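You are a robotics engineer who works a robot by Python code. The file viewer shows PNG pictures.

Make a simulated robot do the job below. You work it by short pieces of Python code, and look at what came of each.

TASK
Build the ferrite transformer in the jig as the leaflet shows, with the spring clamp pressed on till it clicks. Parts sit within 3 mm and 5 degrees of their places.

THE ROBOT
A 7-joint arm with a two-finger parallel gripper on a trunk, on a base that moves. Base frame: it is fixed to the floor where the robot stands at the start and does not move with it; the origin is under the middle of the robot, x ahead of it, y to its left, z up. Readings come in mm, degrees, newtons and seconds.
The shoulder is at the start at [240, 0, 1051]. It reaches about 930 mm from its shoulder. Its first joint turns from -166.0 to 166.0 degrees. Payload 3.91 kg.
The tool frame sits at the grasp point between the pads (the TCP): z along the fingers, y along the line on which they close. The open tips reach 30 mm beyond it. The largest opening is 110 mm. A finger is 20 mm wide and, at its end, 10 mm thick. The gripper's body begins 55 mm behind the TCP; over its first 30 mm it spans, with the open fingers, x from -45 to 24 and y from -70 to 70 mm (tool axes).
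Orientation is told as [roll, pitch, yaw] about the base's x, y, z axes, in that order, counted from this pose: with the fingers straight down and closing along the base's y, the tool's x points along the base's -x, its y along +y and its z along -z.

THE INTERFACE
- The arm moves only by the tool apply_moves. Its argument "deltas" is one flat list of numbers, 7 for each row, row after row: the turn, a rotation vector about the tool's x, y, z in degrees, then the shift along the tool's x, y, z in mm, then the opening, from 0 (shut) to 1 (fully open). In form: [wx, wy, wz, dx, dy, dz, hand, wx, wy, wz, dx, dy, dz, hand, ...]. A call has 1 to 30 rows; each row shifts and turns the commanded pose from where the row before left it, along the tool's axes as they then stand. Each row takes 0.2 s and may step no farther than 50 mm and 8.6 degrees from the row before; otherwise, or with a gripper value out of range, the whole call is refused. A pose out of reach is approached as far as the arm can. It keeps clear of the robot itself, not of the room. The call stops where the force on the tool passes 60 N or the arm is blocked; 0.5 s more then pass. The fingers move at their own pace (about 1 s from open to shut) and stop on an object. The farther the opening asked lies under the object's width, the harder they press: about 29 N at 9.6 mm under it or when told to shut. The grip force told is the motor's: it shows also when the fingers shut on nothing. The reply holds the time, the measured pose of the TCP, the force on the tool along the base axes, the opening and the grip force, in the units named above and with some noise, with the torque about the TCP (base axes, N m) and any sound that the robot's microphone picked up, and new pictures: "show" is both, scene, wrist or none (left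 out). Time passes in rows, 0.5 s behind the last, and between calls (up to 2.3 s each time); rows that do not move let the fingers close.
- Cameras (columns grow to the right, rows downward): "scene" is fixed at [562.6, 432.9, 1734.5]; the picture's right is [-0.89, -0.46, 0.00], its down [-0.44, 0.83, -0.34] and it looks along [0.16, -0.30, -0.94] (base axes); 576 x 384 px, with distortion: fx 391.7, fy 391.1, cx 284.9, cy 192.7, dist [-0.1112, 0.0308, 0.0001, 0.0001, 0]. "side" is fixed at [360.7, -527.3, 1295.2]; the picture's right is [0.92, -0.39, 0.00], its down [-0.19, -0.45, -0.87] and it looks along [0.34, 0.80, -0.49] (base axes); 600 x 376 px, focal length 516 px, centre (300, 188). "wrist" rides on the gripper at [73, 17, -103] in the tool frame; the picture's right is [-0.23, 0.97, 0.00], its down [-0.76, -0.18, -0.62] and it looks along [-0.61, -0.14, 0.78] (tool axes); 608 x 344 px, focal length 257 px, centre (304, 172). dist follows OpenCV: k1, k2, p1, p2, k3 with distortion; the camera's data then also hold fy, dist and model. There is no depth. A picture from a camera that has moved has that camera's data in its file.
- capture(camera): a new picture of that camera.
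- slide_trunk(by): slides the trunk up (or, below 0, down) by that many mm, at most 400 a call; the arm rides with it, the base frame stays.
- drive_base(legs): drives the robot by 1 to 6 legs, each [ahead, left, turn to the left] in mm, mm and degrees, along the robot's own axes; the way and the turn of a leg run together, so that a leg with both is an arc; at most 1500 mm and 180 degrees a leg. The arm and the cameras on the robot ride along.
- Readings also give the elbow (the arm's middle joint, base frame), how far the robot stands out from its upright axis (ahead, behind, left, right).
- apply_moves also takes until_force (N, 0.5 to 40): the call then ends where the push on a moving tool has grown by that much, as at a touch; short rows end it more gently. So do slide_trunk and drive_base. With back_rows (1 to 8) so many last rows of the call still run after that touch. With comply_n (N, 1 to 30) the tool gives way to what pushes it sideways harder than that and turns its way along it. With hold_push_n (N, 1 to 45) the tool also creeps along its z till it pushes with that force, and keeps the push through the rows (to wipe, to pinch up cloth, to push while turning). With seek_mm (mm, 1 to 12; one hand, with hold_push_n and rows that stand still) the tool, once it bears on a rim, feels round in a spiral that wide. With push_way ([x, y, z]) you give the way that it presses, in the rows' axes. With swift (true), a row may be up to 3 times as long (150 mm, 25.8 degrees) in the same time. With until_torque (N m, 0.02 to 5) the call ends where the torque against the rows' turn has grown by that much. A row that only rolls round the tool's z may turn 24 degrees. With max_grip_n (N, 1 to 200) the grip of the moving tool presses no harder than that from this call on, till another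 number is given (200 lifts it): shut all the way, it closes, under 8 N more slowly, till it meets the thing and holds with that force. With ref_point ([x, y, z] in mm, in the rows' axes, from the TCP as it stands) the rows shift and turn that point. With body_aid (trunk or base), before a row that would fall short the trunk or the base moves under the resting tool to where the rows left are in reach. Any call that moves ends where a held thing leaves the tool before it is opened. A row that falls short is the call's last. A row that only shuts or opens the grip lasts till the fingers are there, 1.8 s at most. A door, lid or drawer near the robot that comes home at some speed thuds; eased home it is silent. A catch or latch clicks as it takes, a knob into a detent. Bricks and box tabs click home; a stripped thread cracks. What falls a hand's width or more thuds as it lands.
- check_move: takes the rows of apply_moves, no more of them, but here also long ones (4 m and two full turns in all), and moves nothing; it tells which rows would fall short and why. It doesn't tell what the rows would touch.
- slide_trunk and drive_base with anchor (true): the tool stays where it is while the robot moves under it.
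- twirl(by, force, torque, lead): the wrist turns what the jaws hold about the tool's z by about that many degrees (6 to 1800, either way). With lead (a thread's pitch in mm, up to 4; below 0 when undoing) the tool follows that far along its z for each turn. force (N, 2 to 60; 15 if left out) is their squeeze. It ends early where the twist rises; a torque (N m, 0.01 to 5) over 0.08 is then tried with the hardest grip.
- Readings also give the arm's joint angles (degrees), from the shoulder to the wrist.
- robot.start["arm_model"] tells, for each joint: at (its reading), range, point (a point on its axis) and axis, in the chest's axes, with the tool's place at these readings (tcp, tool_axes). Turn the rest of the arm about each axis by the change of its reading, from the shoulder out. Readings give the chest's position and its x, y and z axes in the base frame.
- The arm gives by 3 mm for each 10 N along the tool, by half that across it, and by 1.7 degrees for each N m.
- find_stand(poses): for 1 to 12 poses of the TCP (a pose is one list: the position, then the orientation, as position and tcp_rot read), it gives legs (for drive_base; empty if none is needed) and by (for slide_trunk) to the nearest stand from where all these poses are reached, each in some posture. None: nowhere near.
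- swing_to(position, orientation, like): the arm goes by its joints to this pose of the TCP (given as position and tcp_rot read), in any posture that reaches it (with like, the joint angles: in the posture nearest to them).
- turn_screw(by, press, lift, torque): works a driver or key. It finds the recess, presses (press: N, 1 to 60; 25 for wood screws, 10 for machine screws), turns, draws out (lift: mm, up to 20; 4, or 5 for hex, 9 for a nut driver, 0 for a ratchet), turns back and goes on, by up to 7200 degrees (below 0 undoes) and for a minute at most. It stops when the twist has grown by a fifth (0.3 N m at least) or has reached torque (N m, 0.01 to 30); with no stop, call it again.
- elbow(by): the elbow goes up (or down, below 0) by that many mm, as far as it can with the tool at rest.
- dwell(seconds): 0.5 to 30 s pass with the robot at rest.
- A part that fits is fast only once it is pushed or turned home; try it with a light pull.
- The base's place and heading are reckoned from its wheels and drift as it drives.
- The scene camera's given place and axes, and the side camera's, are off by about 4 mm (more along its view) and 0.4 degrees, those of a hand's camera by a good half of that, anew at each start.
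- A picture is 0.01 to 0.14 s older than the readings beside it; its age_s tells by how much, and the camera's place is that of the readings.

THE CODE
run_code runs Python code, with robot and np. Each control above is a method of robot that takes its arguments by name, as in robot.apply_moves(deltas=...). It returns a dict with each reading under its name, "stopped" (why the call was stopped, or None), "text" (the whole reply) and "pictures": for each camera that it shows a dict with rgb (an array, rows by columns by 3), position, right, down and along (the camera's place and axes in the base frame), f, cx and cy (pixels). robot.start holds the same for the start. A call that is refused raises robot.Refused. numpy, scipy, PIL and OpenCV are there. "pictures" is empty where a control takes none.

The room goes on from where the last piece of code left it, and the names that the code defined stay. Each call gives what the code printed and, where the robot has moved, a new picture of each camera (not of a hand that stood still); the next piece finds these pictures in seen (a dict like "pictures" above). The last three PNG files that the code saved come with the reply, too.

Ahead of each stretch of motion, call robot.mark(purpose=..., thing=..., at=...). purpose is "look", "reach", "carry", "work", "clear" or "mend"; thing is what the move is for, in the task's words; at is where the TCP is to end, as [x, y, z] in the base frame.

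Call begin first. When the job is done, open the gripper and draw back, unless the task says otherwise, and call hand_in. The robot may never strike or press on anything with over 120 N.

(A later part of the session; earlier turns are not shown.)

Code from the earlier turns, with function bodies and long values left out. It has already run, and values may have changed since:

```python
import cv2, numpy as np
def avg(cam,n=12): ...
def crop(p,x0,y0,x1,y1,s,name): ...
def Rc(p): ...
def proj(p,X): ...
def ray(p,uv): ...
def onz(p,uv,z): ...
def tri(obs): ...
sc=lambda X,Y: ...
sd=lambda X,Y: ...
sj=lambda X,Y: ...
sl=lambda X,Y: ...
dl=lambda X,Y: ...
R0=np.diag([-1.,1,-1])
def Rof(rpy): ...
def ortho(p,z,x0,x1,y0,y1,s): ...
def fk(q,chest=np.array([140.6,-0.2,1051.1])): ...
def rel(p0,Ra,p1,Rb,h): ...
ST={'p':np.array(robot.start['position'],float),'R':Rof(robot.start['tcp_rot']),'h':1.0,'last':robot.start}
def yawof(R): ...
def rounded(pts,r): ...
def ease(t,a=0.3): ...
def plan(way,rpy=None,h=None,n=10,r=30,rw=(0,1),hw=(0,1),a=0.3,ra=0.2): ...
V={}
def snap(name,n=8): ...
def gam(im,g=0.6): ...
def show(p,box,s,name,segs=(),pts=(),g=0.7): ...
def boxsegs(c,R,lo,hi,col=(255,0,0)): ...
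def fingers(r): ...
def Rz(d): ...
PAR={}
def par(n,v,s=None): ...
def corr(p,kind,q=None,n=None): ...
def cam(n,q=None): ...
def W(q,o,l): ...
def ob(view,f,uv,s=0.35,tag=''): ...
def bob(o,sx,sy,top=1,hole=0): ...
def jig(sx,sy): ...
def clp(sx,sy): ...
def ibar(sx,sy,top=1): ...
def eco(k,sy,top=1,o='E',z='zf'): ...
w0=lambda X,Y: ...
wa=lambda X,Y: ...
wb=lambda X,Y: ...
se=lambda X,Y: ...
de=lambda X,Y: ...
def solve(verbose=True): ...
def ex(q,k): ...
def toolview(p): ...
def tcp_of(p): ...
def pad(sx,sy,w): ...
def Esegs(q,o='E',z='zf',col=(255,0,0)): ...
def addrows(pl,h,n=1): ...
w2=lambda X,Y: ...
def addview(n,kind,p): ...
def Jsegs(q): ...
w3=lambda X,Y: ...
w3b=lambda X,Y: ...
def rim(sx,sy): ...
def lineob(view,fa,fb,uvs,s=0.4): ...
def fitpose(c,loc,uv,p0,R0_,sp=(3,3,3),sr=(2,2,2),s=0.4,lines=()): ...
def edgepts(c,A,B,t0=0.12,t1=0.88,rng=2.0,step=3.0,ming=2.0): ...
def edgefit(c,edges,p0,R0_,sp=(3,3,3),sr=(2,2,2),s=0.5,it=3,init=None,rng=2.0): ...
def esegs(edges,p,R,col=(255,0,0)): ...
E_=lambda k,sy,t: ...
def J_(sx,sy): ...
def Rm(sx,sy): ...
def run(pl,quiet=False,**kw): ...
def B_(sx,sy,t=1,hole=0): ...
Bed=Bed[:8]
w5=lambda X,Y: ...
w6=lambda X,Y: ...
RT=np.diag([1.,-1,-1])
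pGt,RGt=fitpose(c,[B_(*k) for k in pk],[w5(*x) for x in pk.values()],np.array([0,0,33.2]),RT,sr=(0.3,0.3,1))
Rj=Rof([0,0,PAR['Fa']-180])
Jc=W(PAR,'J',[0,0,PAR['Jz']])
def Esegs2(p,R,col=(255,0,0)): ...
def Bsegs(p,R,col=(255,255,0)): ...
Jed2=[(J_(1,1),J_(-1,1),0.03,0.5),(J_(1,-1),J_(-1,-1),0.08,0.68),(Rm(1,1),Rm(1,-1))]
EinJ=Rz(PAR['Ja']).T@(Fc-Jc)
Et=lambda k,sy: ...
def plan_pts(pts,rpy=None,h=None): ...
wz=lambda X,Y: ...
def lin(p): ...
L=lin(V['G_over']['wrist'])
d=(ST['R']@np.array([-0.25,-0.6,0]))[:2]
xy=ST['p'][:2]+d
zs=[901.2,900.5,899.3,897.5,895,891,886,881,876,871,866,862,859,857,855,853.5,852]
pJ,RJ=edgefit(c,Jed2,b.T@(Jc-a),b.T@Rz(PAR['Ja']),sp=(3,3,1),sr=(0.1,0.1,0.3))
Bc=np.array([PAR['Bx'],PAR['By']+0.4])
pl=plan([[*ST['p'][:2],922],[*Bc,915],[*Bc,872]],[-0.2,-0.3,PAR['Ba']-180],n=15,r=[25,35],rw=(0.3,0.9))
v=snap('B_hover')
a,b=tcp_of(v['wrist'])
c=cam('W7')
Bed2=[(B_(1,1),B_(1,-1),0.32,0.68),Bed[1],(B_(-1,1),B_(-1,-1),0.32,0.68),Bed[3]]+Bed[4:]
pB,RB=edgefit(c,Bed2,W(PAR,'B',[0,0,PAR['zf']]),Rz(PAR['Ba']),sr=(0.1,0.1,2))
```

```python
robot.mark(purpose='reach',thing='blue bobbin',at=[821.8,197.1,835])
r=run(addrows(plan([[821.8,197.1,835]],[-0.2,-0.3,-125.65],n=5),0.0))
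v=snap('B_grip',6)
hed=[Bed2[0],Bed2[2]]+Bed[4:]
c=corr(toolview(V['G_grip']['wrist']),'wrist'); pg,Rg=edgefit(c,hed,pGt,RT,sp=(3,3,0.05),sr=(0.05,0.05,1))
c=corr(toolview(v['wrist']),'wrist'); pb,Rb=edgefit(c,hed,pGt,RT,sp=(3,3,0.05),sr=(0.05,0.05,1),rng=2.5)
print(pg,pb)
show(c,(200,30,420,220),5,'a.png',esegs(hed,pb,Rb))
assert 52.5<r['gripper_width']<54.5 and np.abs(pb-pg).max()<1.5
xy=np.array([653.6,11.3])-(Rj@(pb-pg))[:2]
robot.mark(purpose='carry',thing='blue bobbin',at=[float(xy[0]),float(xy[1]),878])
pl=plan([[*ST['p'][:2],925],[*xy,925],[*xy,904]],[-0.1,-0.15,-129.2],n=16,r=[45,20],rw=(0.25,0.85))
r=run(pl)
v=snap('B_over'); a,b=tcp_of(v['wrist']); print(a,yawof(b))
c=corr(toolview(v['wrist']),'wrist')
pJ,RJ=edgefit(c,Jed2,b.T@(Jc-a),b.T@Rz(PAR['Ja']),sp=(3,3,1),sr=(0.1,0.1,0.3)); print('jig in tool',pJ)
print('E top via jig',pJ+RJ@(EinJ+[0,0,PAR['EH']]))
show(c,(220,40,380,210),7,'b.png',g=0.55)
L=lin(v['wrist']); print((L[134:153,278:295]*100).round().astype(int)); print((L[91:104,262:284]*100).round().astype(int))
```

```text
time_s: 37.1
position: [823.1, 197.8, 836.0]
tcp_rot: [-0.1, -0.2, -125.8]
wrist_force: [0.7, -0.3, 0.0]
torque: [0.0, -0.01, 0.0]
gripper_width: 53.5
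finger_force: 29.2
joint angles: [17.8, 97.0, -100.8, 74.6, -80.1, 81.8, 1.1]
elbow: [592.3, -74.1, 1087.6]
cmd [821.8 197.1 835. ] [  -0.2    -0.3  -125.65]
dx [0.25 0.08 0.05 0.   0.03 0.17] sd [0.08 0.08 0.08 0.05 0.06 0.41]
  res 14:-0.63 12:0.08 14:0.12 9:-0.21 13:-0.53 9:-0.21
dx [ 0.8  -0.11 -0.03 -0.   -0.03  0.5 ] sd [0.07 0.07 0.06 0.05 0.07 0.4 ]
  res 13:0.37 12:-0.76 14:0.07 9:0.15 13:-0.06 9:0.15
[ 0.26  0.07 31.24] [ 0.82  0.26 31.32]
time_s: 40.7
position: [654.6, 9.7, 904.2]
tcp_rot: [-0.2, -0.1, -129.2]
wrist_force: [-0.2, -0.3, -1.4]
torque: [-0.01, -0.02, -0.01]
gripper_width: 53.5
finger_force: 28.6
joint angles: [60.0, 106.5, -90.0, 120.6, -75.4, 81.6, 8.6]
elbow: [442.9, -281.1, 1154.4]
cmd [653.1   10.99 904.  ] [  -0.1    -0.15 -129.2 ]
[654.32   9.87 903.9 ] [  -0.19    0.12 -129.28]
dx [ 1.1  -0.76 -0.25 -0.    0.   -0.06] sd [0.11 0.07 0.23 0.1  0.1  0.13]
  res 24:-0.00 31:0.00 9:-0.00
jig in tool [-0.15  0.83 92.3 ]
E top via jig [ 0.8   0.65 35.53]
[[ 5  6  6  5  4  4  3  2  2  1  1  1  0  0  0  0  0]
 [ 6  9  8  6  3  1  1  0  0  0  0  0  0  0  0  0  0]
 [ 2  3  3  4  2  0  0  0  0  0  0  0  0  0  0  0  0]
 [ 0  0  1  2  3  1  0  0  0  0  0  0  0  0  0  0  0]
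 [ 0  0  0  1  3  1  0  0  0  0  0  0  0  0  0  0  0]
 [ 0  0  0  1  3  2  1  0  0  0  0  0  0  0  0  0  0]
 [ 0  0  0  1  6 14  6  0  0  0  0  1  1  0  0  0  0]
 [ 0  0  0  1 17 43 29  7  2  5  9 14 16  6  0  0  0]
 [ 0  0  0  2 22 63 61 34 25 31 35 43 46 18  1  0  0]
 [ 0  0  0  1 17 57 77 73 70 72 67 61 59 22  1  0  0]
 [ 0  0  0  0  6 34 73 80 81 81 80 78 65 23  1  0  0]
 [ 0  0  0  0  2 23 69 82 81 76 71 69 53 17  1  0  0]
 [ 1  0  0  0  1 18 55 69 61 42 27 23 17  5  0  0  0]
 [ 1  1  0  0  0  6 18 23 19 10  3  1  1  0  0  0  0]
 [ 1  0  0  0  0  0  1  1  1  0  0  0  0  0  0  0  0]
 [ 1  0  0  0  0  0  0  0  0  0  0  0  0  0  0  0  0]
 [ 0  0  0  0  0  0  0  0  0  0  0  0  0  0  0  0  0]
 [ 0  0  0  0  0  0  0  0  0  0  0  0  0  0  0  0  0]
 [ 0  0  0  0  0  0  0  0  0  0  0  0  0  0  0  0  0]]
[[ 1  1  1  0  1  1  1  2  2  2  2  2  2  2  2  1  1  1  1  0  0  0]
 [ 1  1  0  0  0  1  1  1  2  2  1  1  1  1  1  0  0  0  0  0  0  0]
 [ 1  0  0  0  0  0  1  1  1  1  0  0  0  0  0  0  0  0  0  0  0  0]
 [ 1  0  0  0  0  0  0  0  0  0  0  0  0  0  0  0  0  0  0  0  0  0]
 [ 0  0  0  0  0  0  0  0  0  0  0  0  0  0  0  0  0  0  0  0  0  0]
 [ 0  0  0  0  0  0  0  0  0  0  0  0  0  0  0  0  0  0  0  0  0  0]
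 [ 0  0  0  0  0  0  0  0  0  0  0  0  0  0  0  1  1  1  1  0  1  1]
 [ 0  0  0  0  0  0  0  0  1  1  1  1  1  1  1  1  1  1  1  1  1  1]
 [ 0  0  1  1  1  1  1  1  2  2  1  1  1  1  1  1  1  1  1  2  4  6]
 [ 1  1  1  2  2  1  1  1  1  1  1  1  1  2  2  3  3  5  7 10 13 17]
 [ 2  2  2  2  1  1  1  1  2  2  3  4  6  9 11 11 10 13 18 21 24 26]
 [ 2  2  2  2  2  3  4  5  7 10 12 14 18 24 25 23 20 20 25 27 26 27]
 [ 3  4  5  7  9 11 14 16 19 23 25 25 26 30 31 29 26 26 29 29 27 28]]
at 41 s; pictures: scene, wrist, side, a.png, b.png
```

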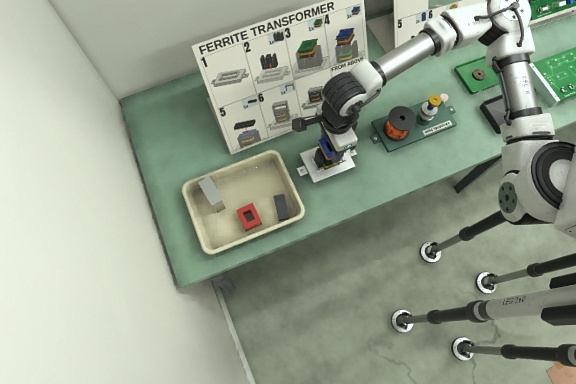

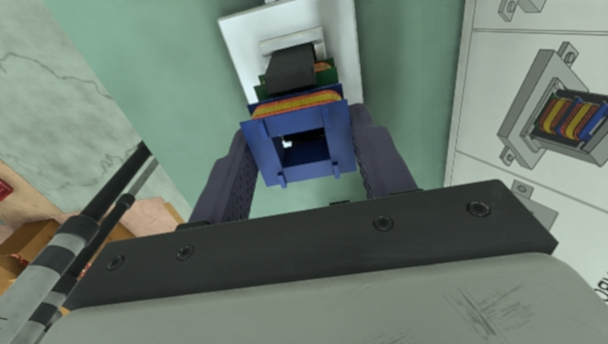

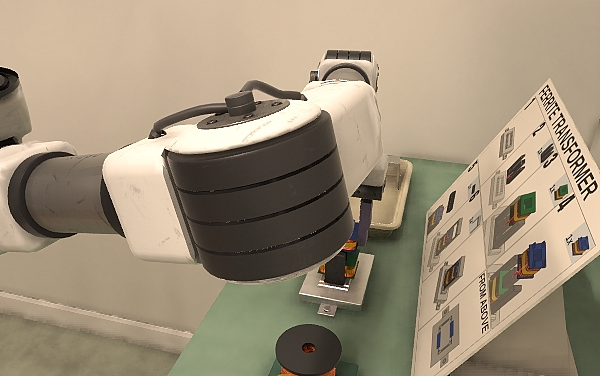

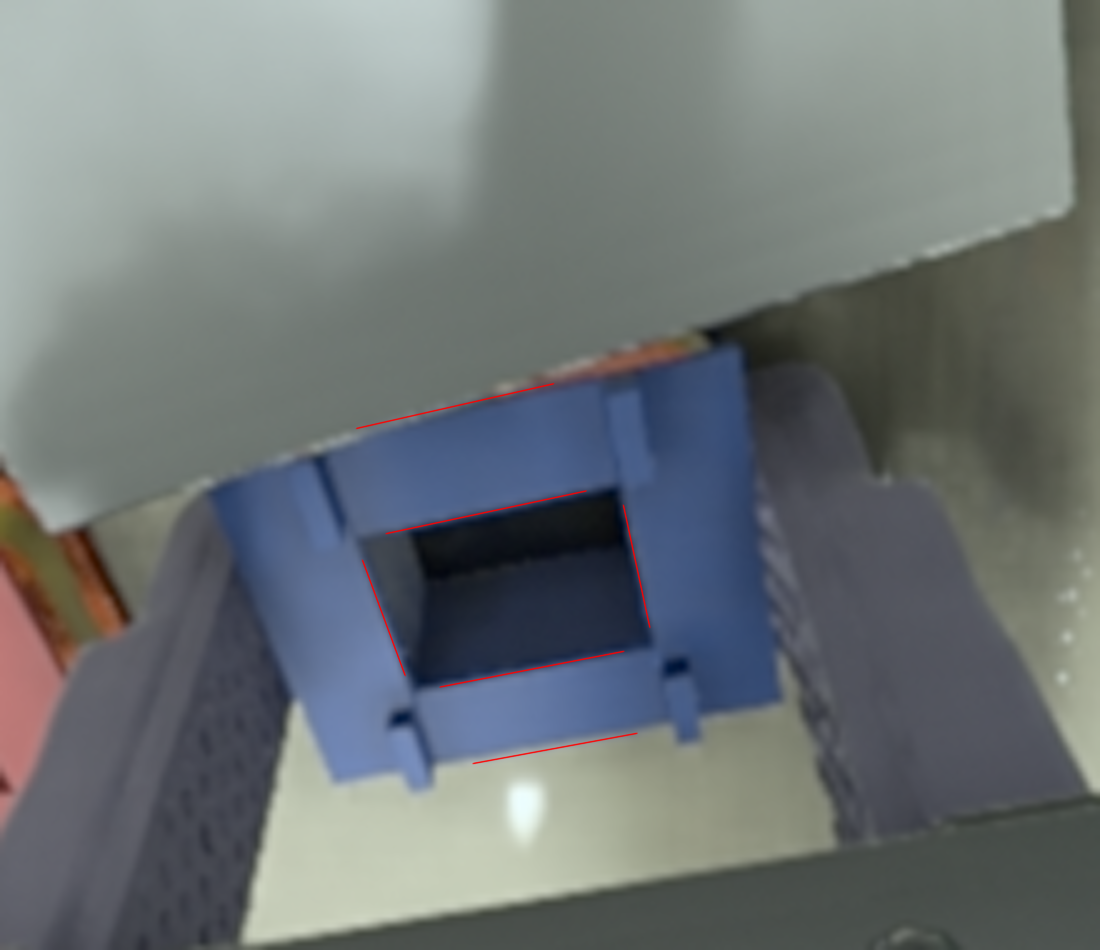

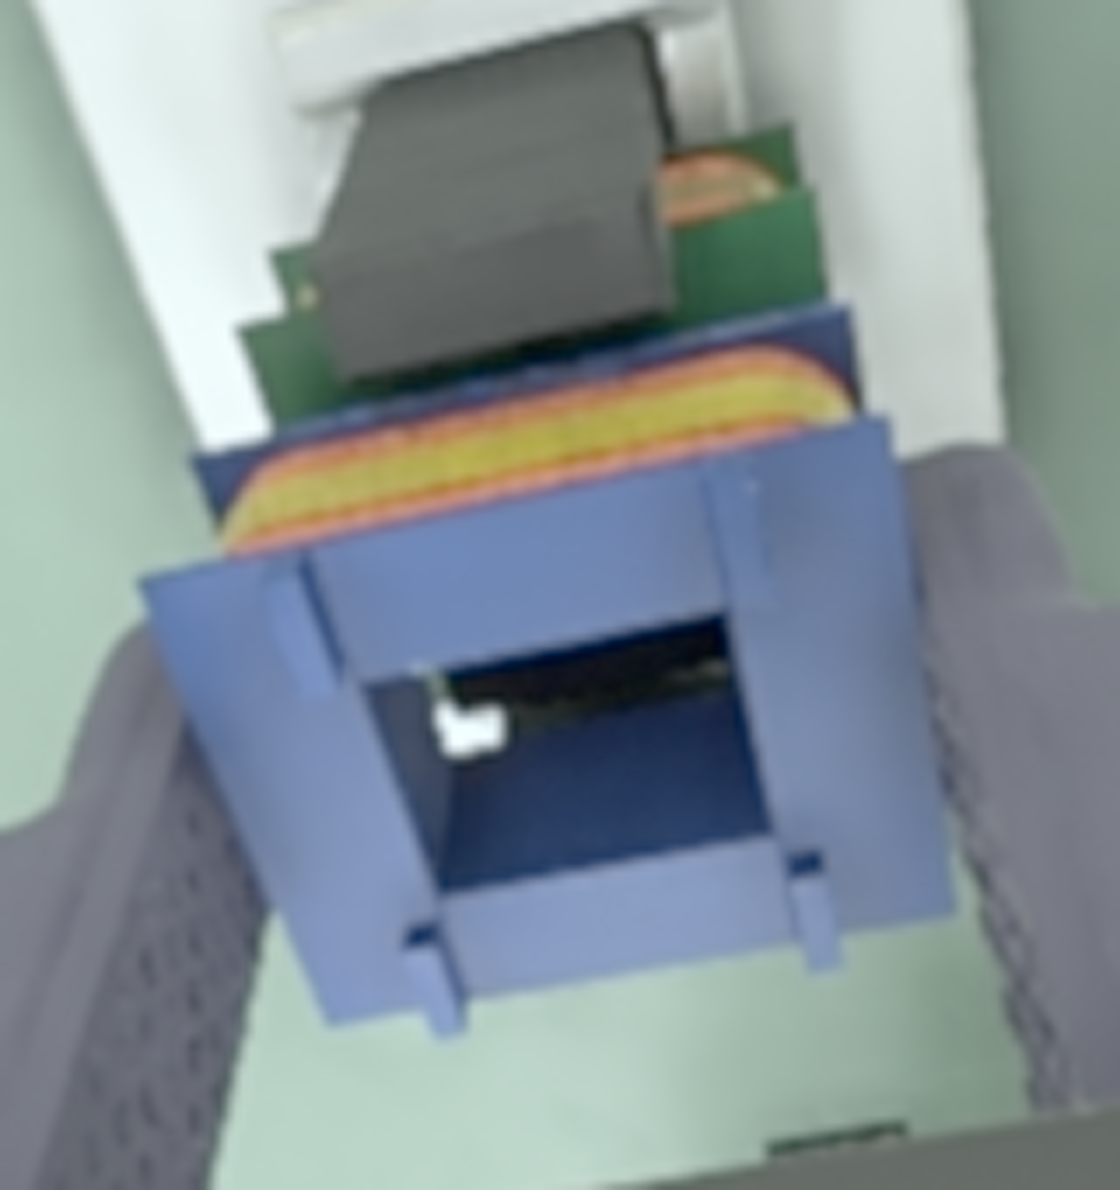

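```python
d=(ST['R']@np.array([0.0,-0.5,0]))[:2]; xy=ST['p'][:2]+d
robot.mark(purpose='carry',thing='blue bobbin',at=[float(xy[0]),float(xy[1]),878])
zs=[903.4,902.2,901,899.5,897.5,895,891,887,883.5,881,879,877.3,875.8,874.5]
r=run(plan_pts([[*xy,z] for z in zs]),until_force=4)
v=snap('B_down'); a,b=tcp_of(v['wrist']); print(a,yawof(b))
c=corr(toolview(v['wrist']),'wrist')
pJ,RJ=edgefit(c,Jed2,b.T@(Jc-a),b.T@Rz(PAR['Ja']),sp=(3,3,1),sr=(0.1,0.1,0.3)); print('jig in tool',pJ)
show(c,(220,40,380,210),7,'b.png',g=0.55)
```

```text
time_s: 43.8
position: [654.3, 10.2, 879.7]
tcp_rot: [-0.2, -0.1, -129.2]
wrist_force: [1.5, 0.7, 0.6]
torque: [-0.01, -0.02, -0.02]
gripper_width: 53.5
finger_force: 29.6
joint angles: [59.4, 105.1, -93.0, 121.2, -78.3, 79.7, 9.5]
elbow: [446.2, -281.1, 1143.1]
stopped in row 13: the force on the tool changed by as much as was asked; the commanded pose now lies on the row's line, as far along as the tool got
cmd [652.71  11.31 879.7 ] [  -0.1    -0.15 -129.2 ]
[652.7   11.09 879.99] [  -0.13    0.11 -129.28]
dx [ 0.62  0.66  0.19 -0.   -0.01 -0.03] sd [0.11 0.07 0.18 0.1  0.1  0.12]
  res 26:0.00 34:-0.03 19:0.32
jig in tool [-0.49  1.28 67.96]
at 44 s; pictures: scene, wrist, side, b.png
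```

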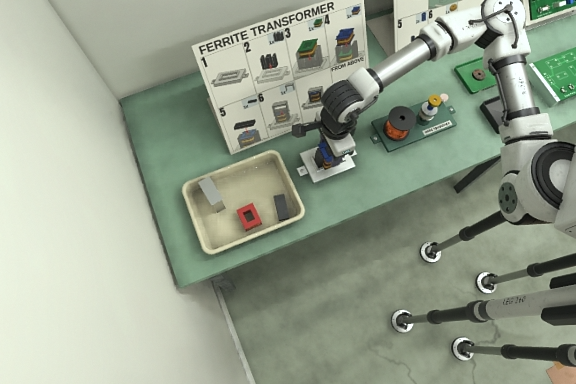

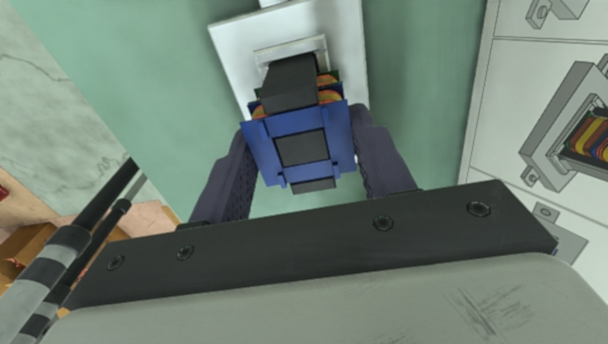

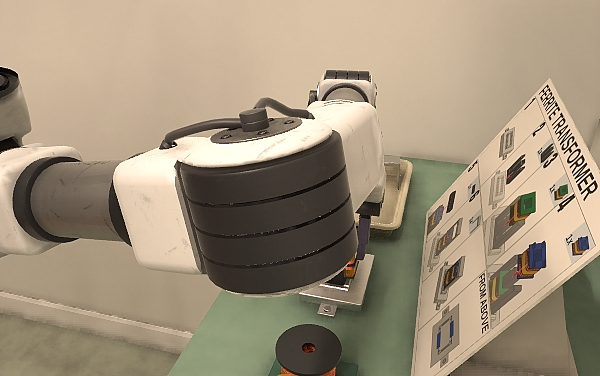

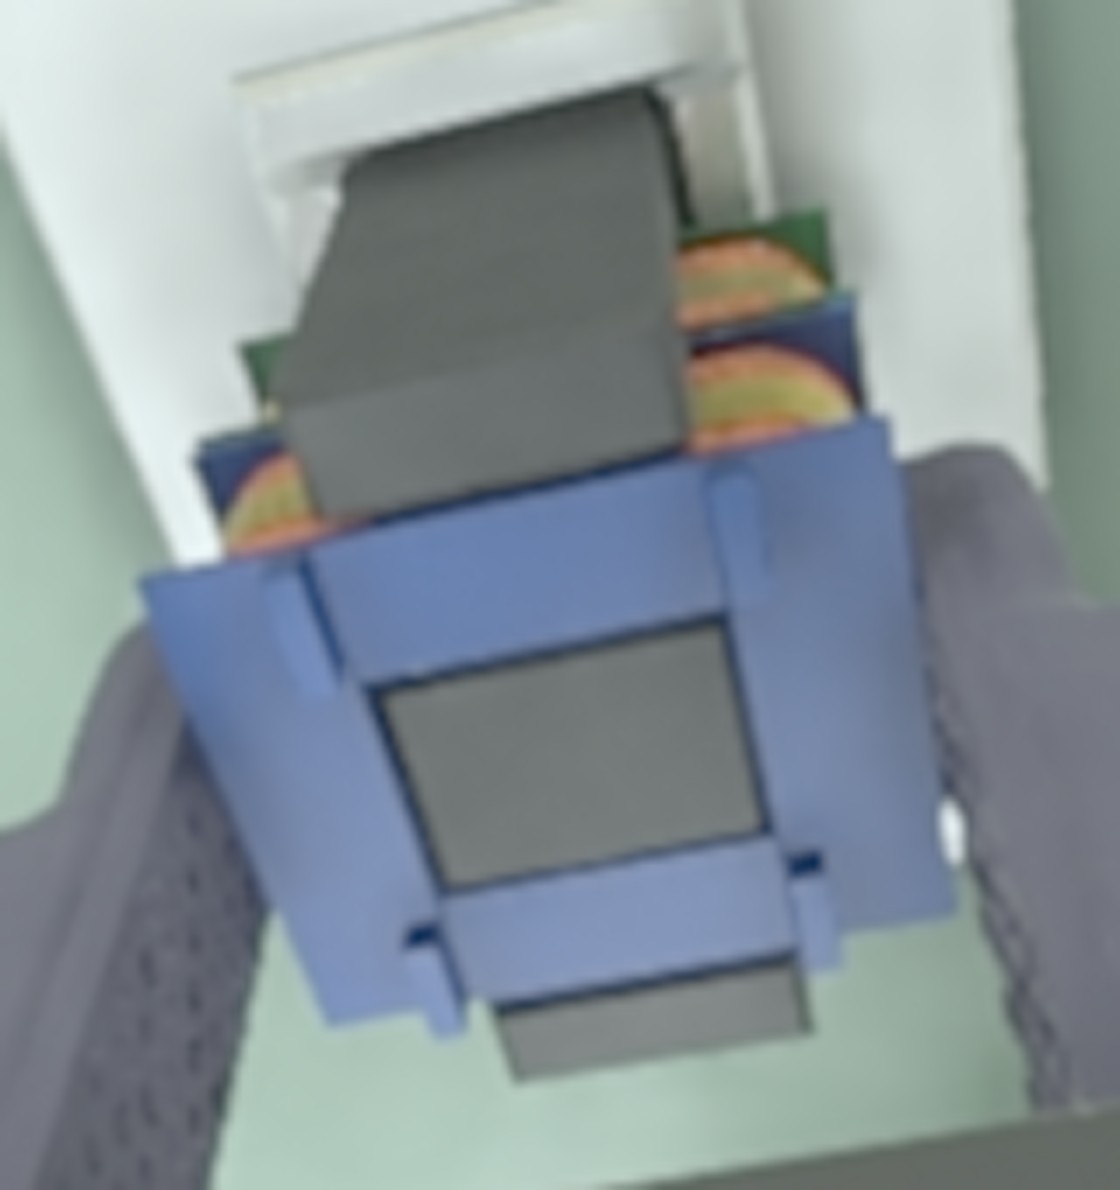

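```python
robot.mark(purpose='clear',thing='blue bobbin',at=[float(x) for x in ST['p']])
r=run(plan_pts([ST['p']],h=64/110),quiet=True)
v=snap('B_rel',6); a,b=tcp_of(v['wrist'])
c=corr(toolview(v['wrist']),'wrist')
pJ,RJ=edgefit(c,Jed2,b.T@(Jc-a),b.T@Rz(PAR['Ja']),sp=(3,3,1),sr=(0.1,0.1,0.3)); print('jig in tool',pJ)
show(c,(220,40,380,210),7,'a.png',g=0.55)
Ic=np.array([PAR['Ix'],PAR['Iy']+0.4])
robot.mark(purpose='reach',thing='ferrite I bar',at=[float(Ic[0]),float(Ic[1]),835])
pl=plan([[*ST['p'][:2],922],[*Ic,915],[*Ic,868]],[-0.2,-0.2,PAR['Ia']],h=35/110,n=17,r=[20,35],rw=(0.22,0.92),hw=(0.3,0.7))
print(pl['mx']); r=run(pl)
v=snap('I_hover'); a,b=tcp_of(v['wrist']); print(a,yawof(b))
addview('W8','wrist',v['wrist']); c=cam('W8')
I_=lambda sx,sy,t=1:[sx*PAR['EL']/2,sy*PAR['ED']/2,t*PAR['IH']]
pI=W(PAR,'I',[0,0,PAR['zf']]); RI=Rz(PAR['Ia'])
fs=boxsegs(pI,RI,[-10,17.5,2],[10,27.5,2],(255,255,0))+boxsegs(pI,RI,[-10,-27.5,2],[10,-17.5,2],(255,255,0))
show(c,(190,20,430,220),5,'b.png',boxsegs(pI,RI,I_(-1,-1,0),I_(1,1,1))+fs)
show(corr(v['side'],'side'),(295,225,380,320),10,'c.png',g=0.7)
```

```text
dx [ 0.65  0.72  0.34 -0.   -0.01 -0.03] sd [0.09 0.07 0.18 0.1  0.1  0.13]
  res 26:0.00 34:-0.05 19:0.31
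jig in tool [-0.37  1.28 67.82]
(np.float64(8.345497289762644), np.float64(20.38469656618429))
time_s: 48.3
position: [698.9, 178.7, 867.9]
tcp_rot: [-0.1, -0.3, -49.8]
wrist_force: [1.1, -0.7, -0.2]
torque: [0.04, -0.01, 0.04]
gripper_width: 35.2
finger_force: 0.1
joint angles: [31.2, 98.6, -93.2, 105.1, -82.6, 84.9, -57.0]
elbow: [564.5, -154.6, 1102.9]
cmd [699.4  178.53 868.  ] [ -0.2   -0.2  -49.75]
[699.32 178.99 867.11] [ -0.16  -0.05 -49.83]
at 48 s; pictures: scene, wrist, side, a.png, b.png, c.png
```

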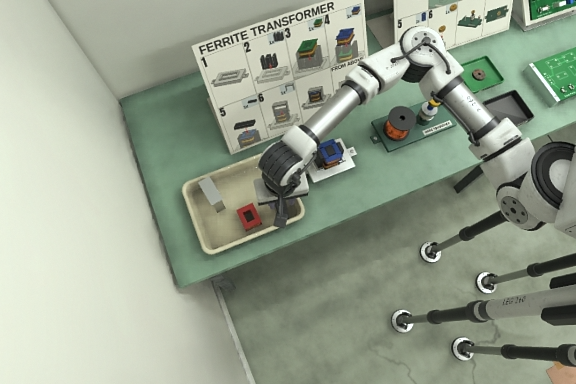

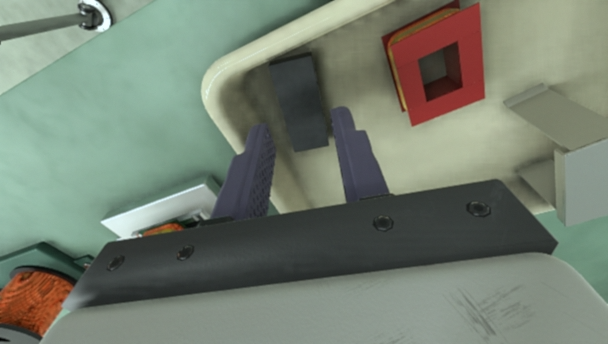

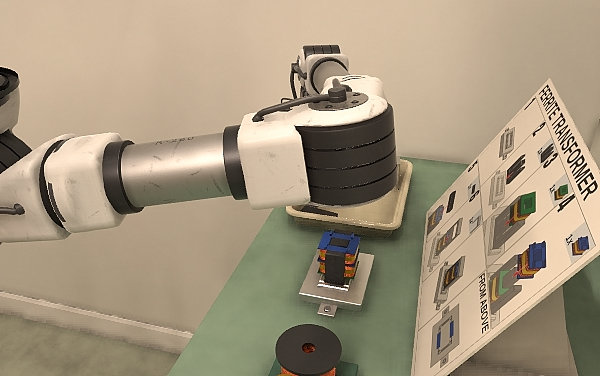

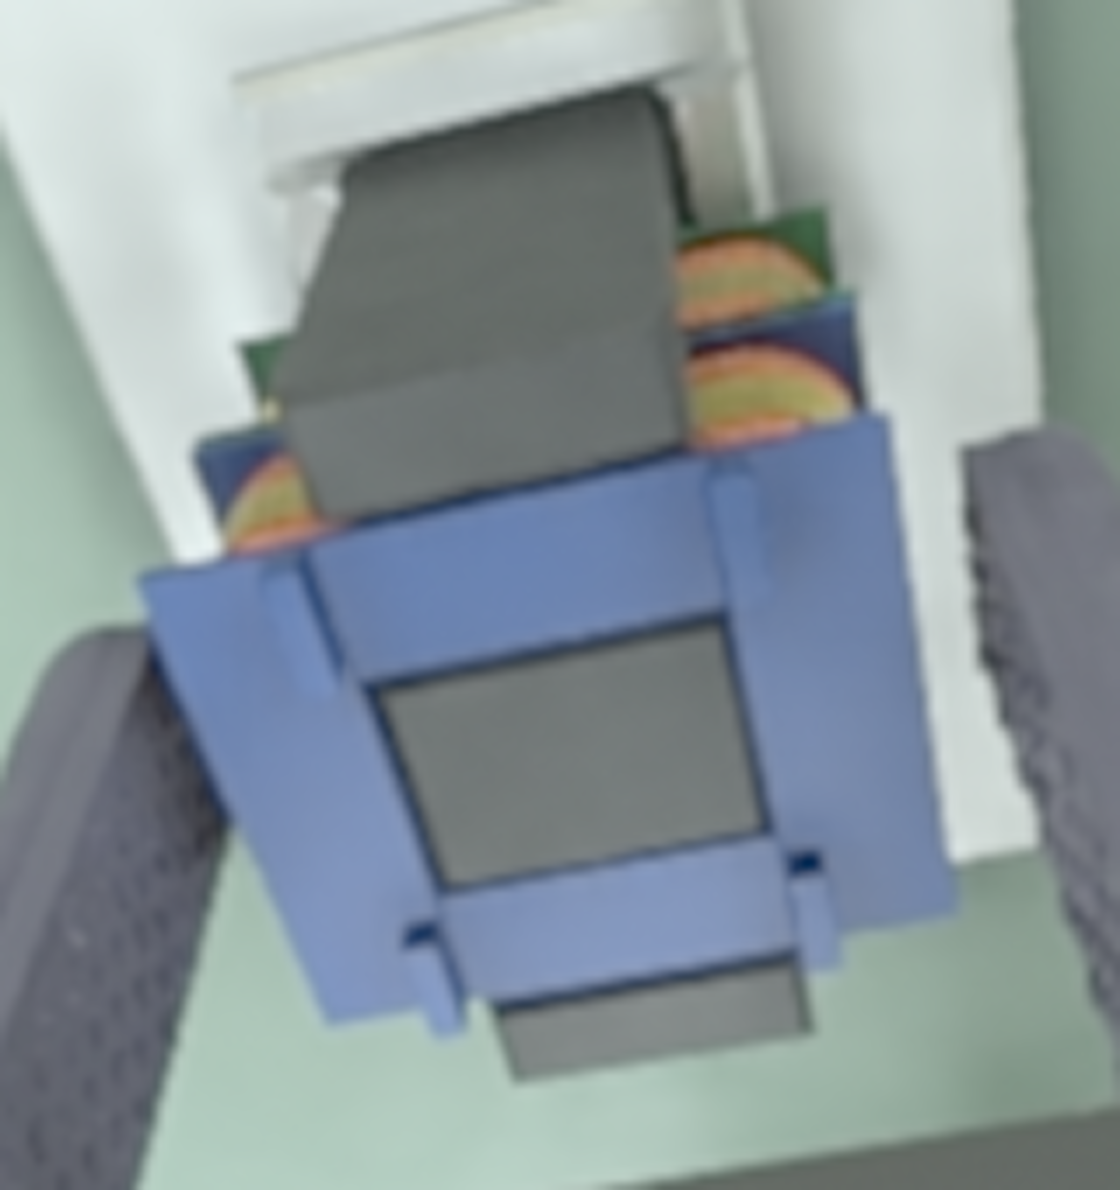

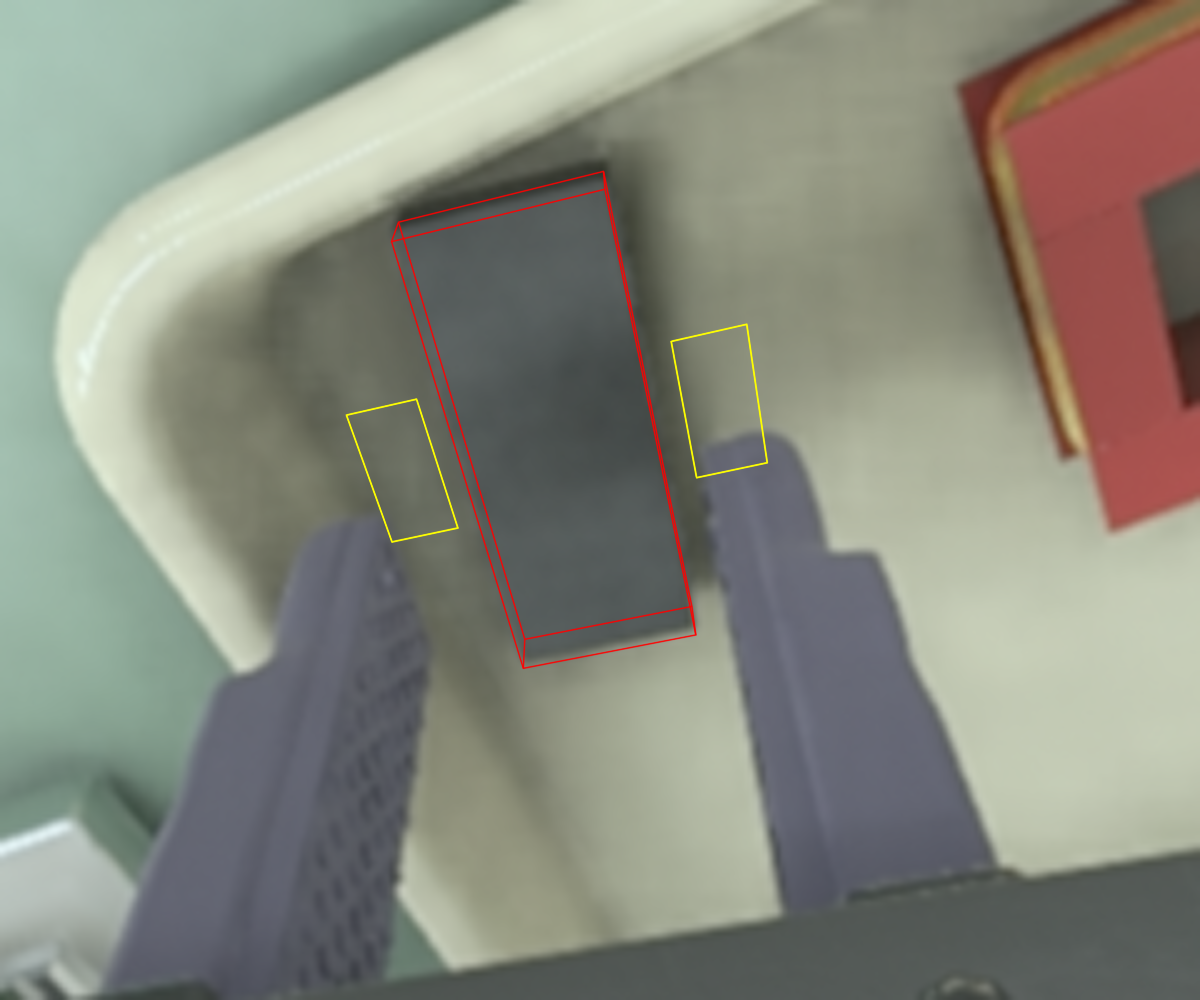

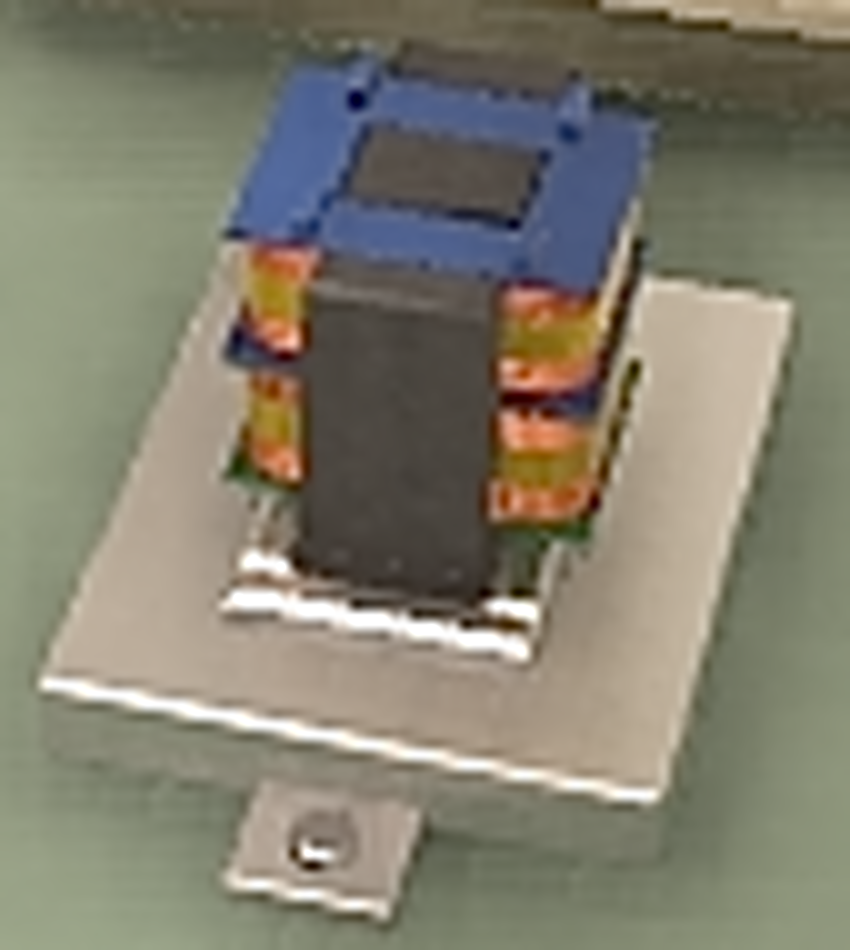

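```python
w8=lambda X,Y:(190+X/5,20+Y/5)
pI,RI=fitpose(c,[I_(-1,1,0),I_(-1,1,1),I_(1,-1),I_(1,1),I_(-1,-1)],[w8(605,161),w8(606,180),w8(525,659),w8(697,624),w8(394,232)],pI,RI,sp=(3,3,0.7),sr=(0.1,0.1,2))
print(pI,yawof(RI@R0),pI-a)
xy=ST['p'][:2]+(pI-a)[:2]+[-0.2,-0.2]
robot.mark(purpose='reach',thing='ferrite I bar',at=[float(xy[0]),float(xy[1]),835])
r=run(addrows(plan([[*xy,855],[*xy,835]],[-0.2,-0.2,yawof(RI@R0)[2]],h=32/110,n=5,r=8,rw=(0,0.6),hw=(0,0.2)),0.0))
v=snap('I_grip',6)
c=corr(toolview(v['wrist']),'wrist')
show(c,(220,40,380,210),6,'a.png',boxsegs(np.array([0,0,32.]),RT,I_(-1,-1,0),I_(1,1,1)),g=0.55)
show(c,(440,40,608,260),5,'b.png',g=0.8)
show(V['I_hover']['wrist'],(480,70,608,240),7,'c.png',g=0.8)
```

```text
dx [-0.88  0.42 -0.91 -0.    0.02  0.08] sd [0.2  0.13 0.47 0.1  0.1  0.21] maxres 0.518021487799357
[699.16 179.07 800.6 ] [ -0.     0.02 -49.67] [ -0.15   0.08 -66.51]
time_s: 50.4
position: [698.5, 179.6, 836.2]
tcp_rot: [-0.2, -0.2, -49.8]
wrist_force: [1.4, -0.4, -0.7]
torque: [0.05, 0.01, -0.03]
gripper_width: 26.2
finger_force: 29.1
joint angles: [30.9, 96.3, -96.2, 105.4, -85.5, 82.5, -56.6]
elbow: [564.3, -155.4, 1082.1]
cmd [699.05 178.41 835.  ] [ -0.2   -0.2  -49.67]
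at 50 s; pictures: scene, wrist, side, a.png, b.png, c.png
```

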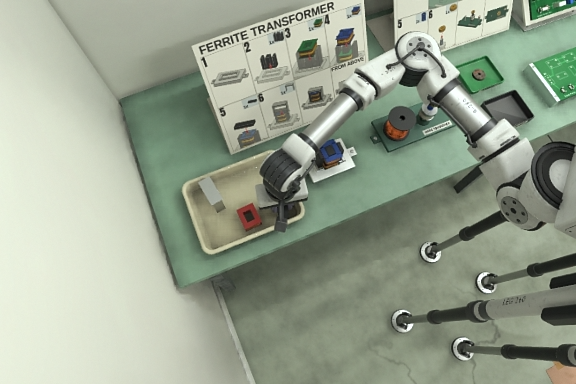

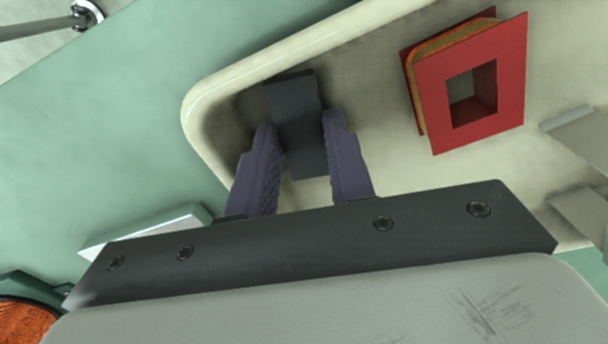

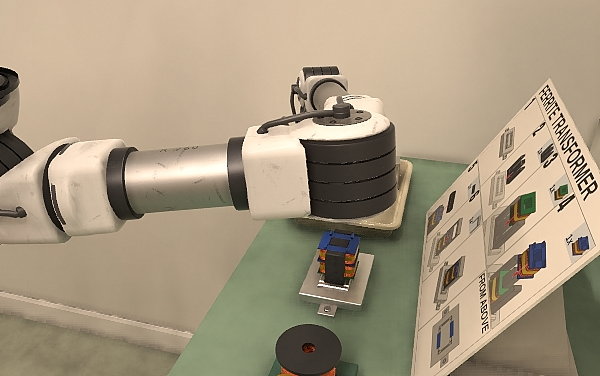

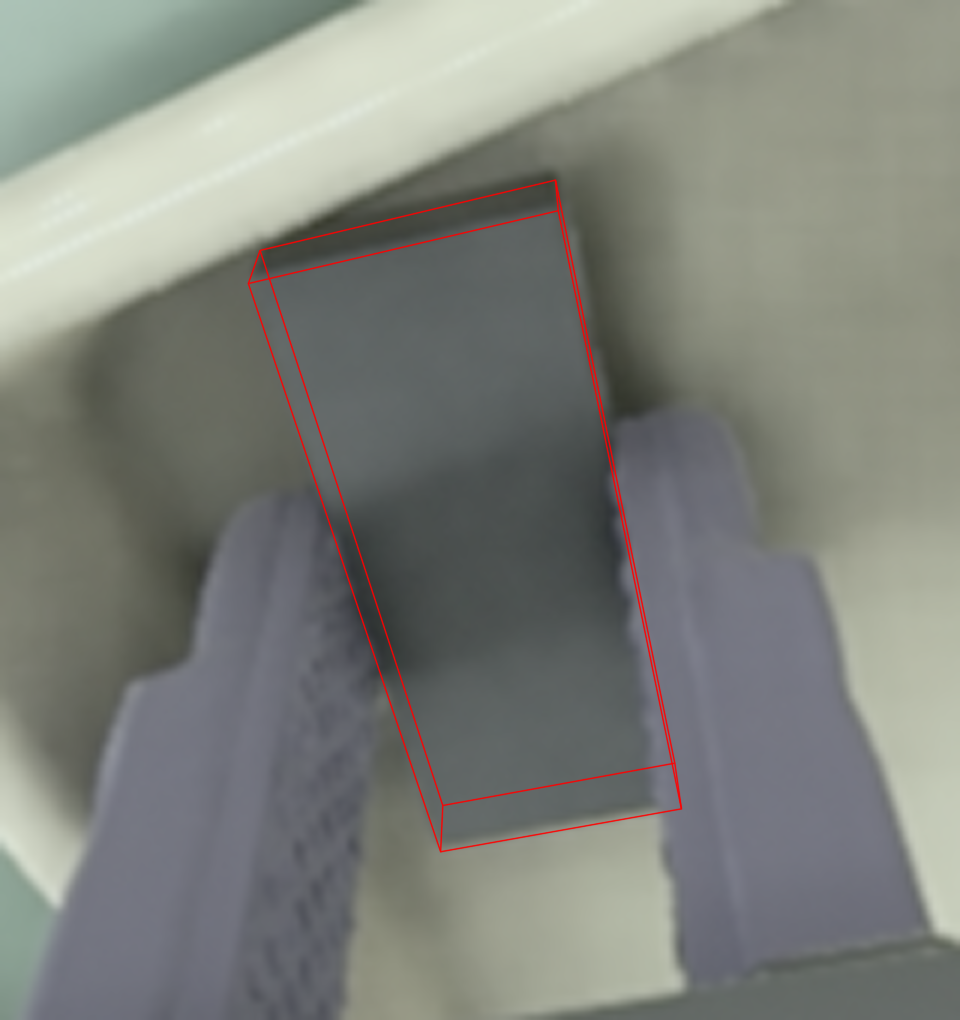

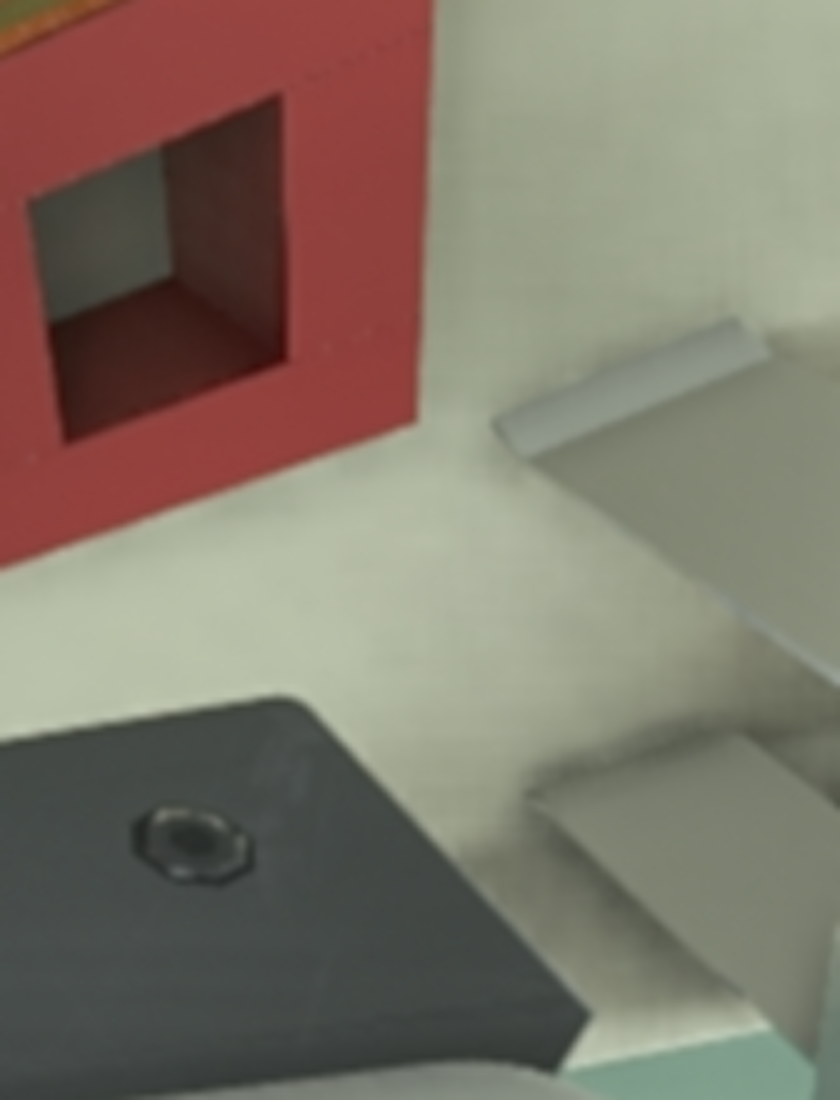

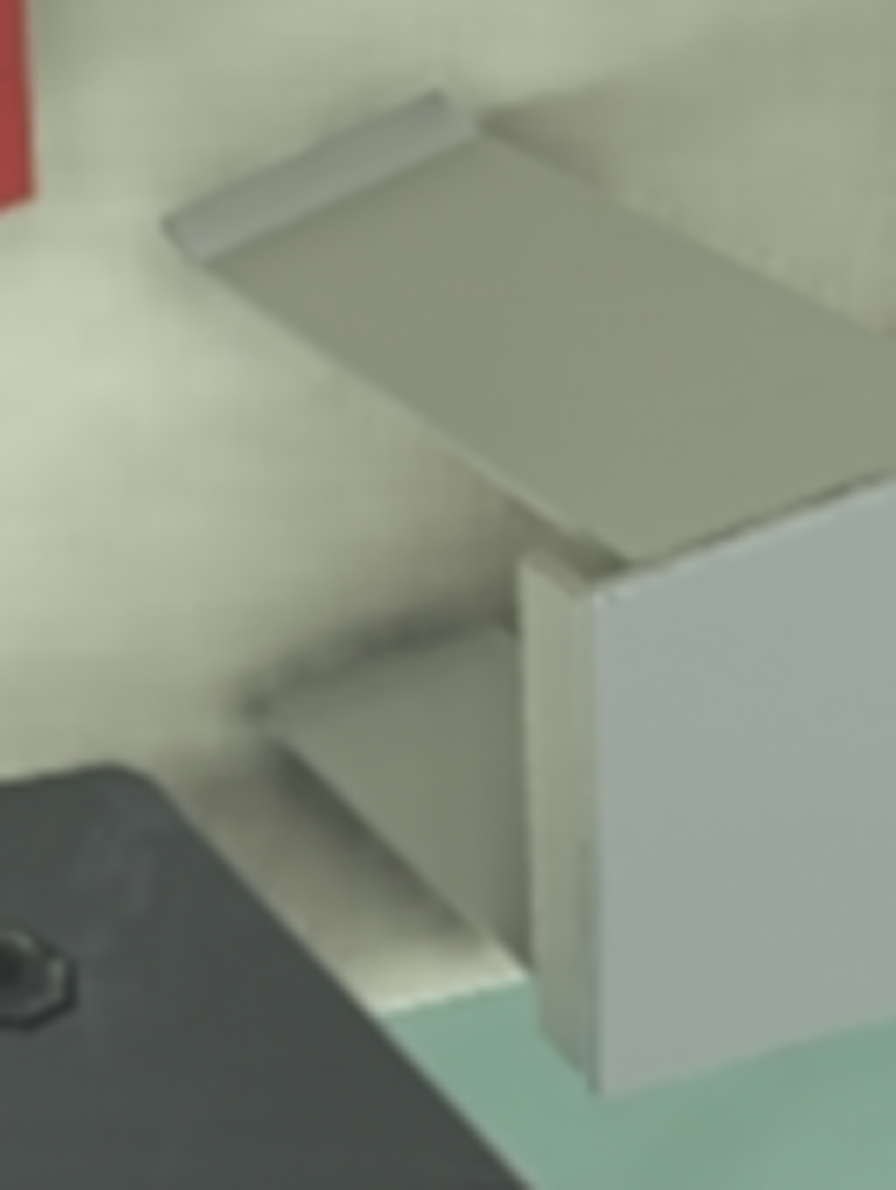

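```python
xy=np.array([653.3,11.3])
robot.mark(purpose='carry',thing='ferrite I bar',at=[653.3,11.3,902])
pl=plan([[*ST['p'][:2],928],[*xy,928],[*xy,908]],[-0.1,-0.15,-129.2],n=18,r=[45,18],rw=(0.22,0.9))
print(pl['mx']); r=run(pl)
v=snap('I_over'); a,b=tcp_of(v['wrist']); print(a,yawof(b))
c=corr(toolview(v['wrist']),'wrist')
pJ,RJ=edgefit(c,Jed2,b.T@(Jc-a),b.T@Rz(PAR['Ja']),sp=(3,3,1),sr=(0.1,0.1,0.3)); print('jig in tool',pJ)
show(c,(220,40,380,210),7,'b.png',g=0.55)
```

```text
(np.float64(8.121593011251715), np.float64(20.833982450133554))
time_s: 54.3
position: [652.5, 11.9, 907.7]
tcp_rot: [-0.1, 0.1, -129.2]
wrist_force: [0.4, 0.3, -0.6]
torque: [-0.02, -0.01, 0.01]
gripper_width: 26.2
finger_force: 28.9
joint angles: [60.0, 107.8, -90.0, 120.6, -74.4, 81.0, 8.5]
elbow: [442.6, -277.7, 1160.3]
cmd [653.3  11.3 908. ] [  -0.1    -0.15 -129.2 ]
[652.85  10.44 907.9 ] [  -0.09    0.18 -129.37]
dx [ 0.26  0.3  -1.02 -0.    0.01 -0.12] sd [0.09 0.07 0.26 0.1  0.1  0.14]
  res 24:0.01 31:0.01 17:0.07
jig in tool [-0.61  1.11 97.07]
at 54 s; pictures: scene, wrist, side, b.png
```

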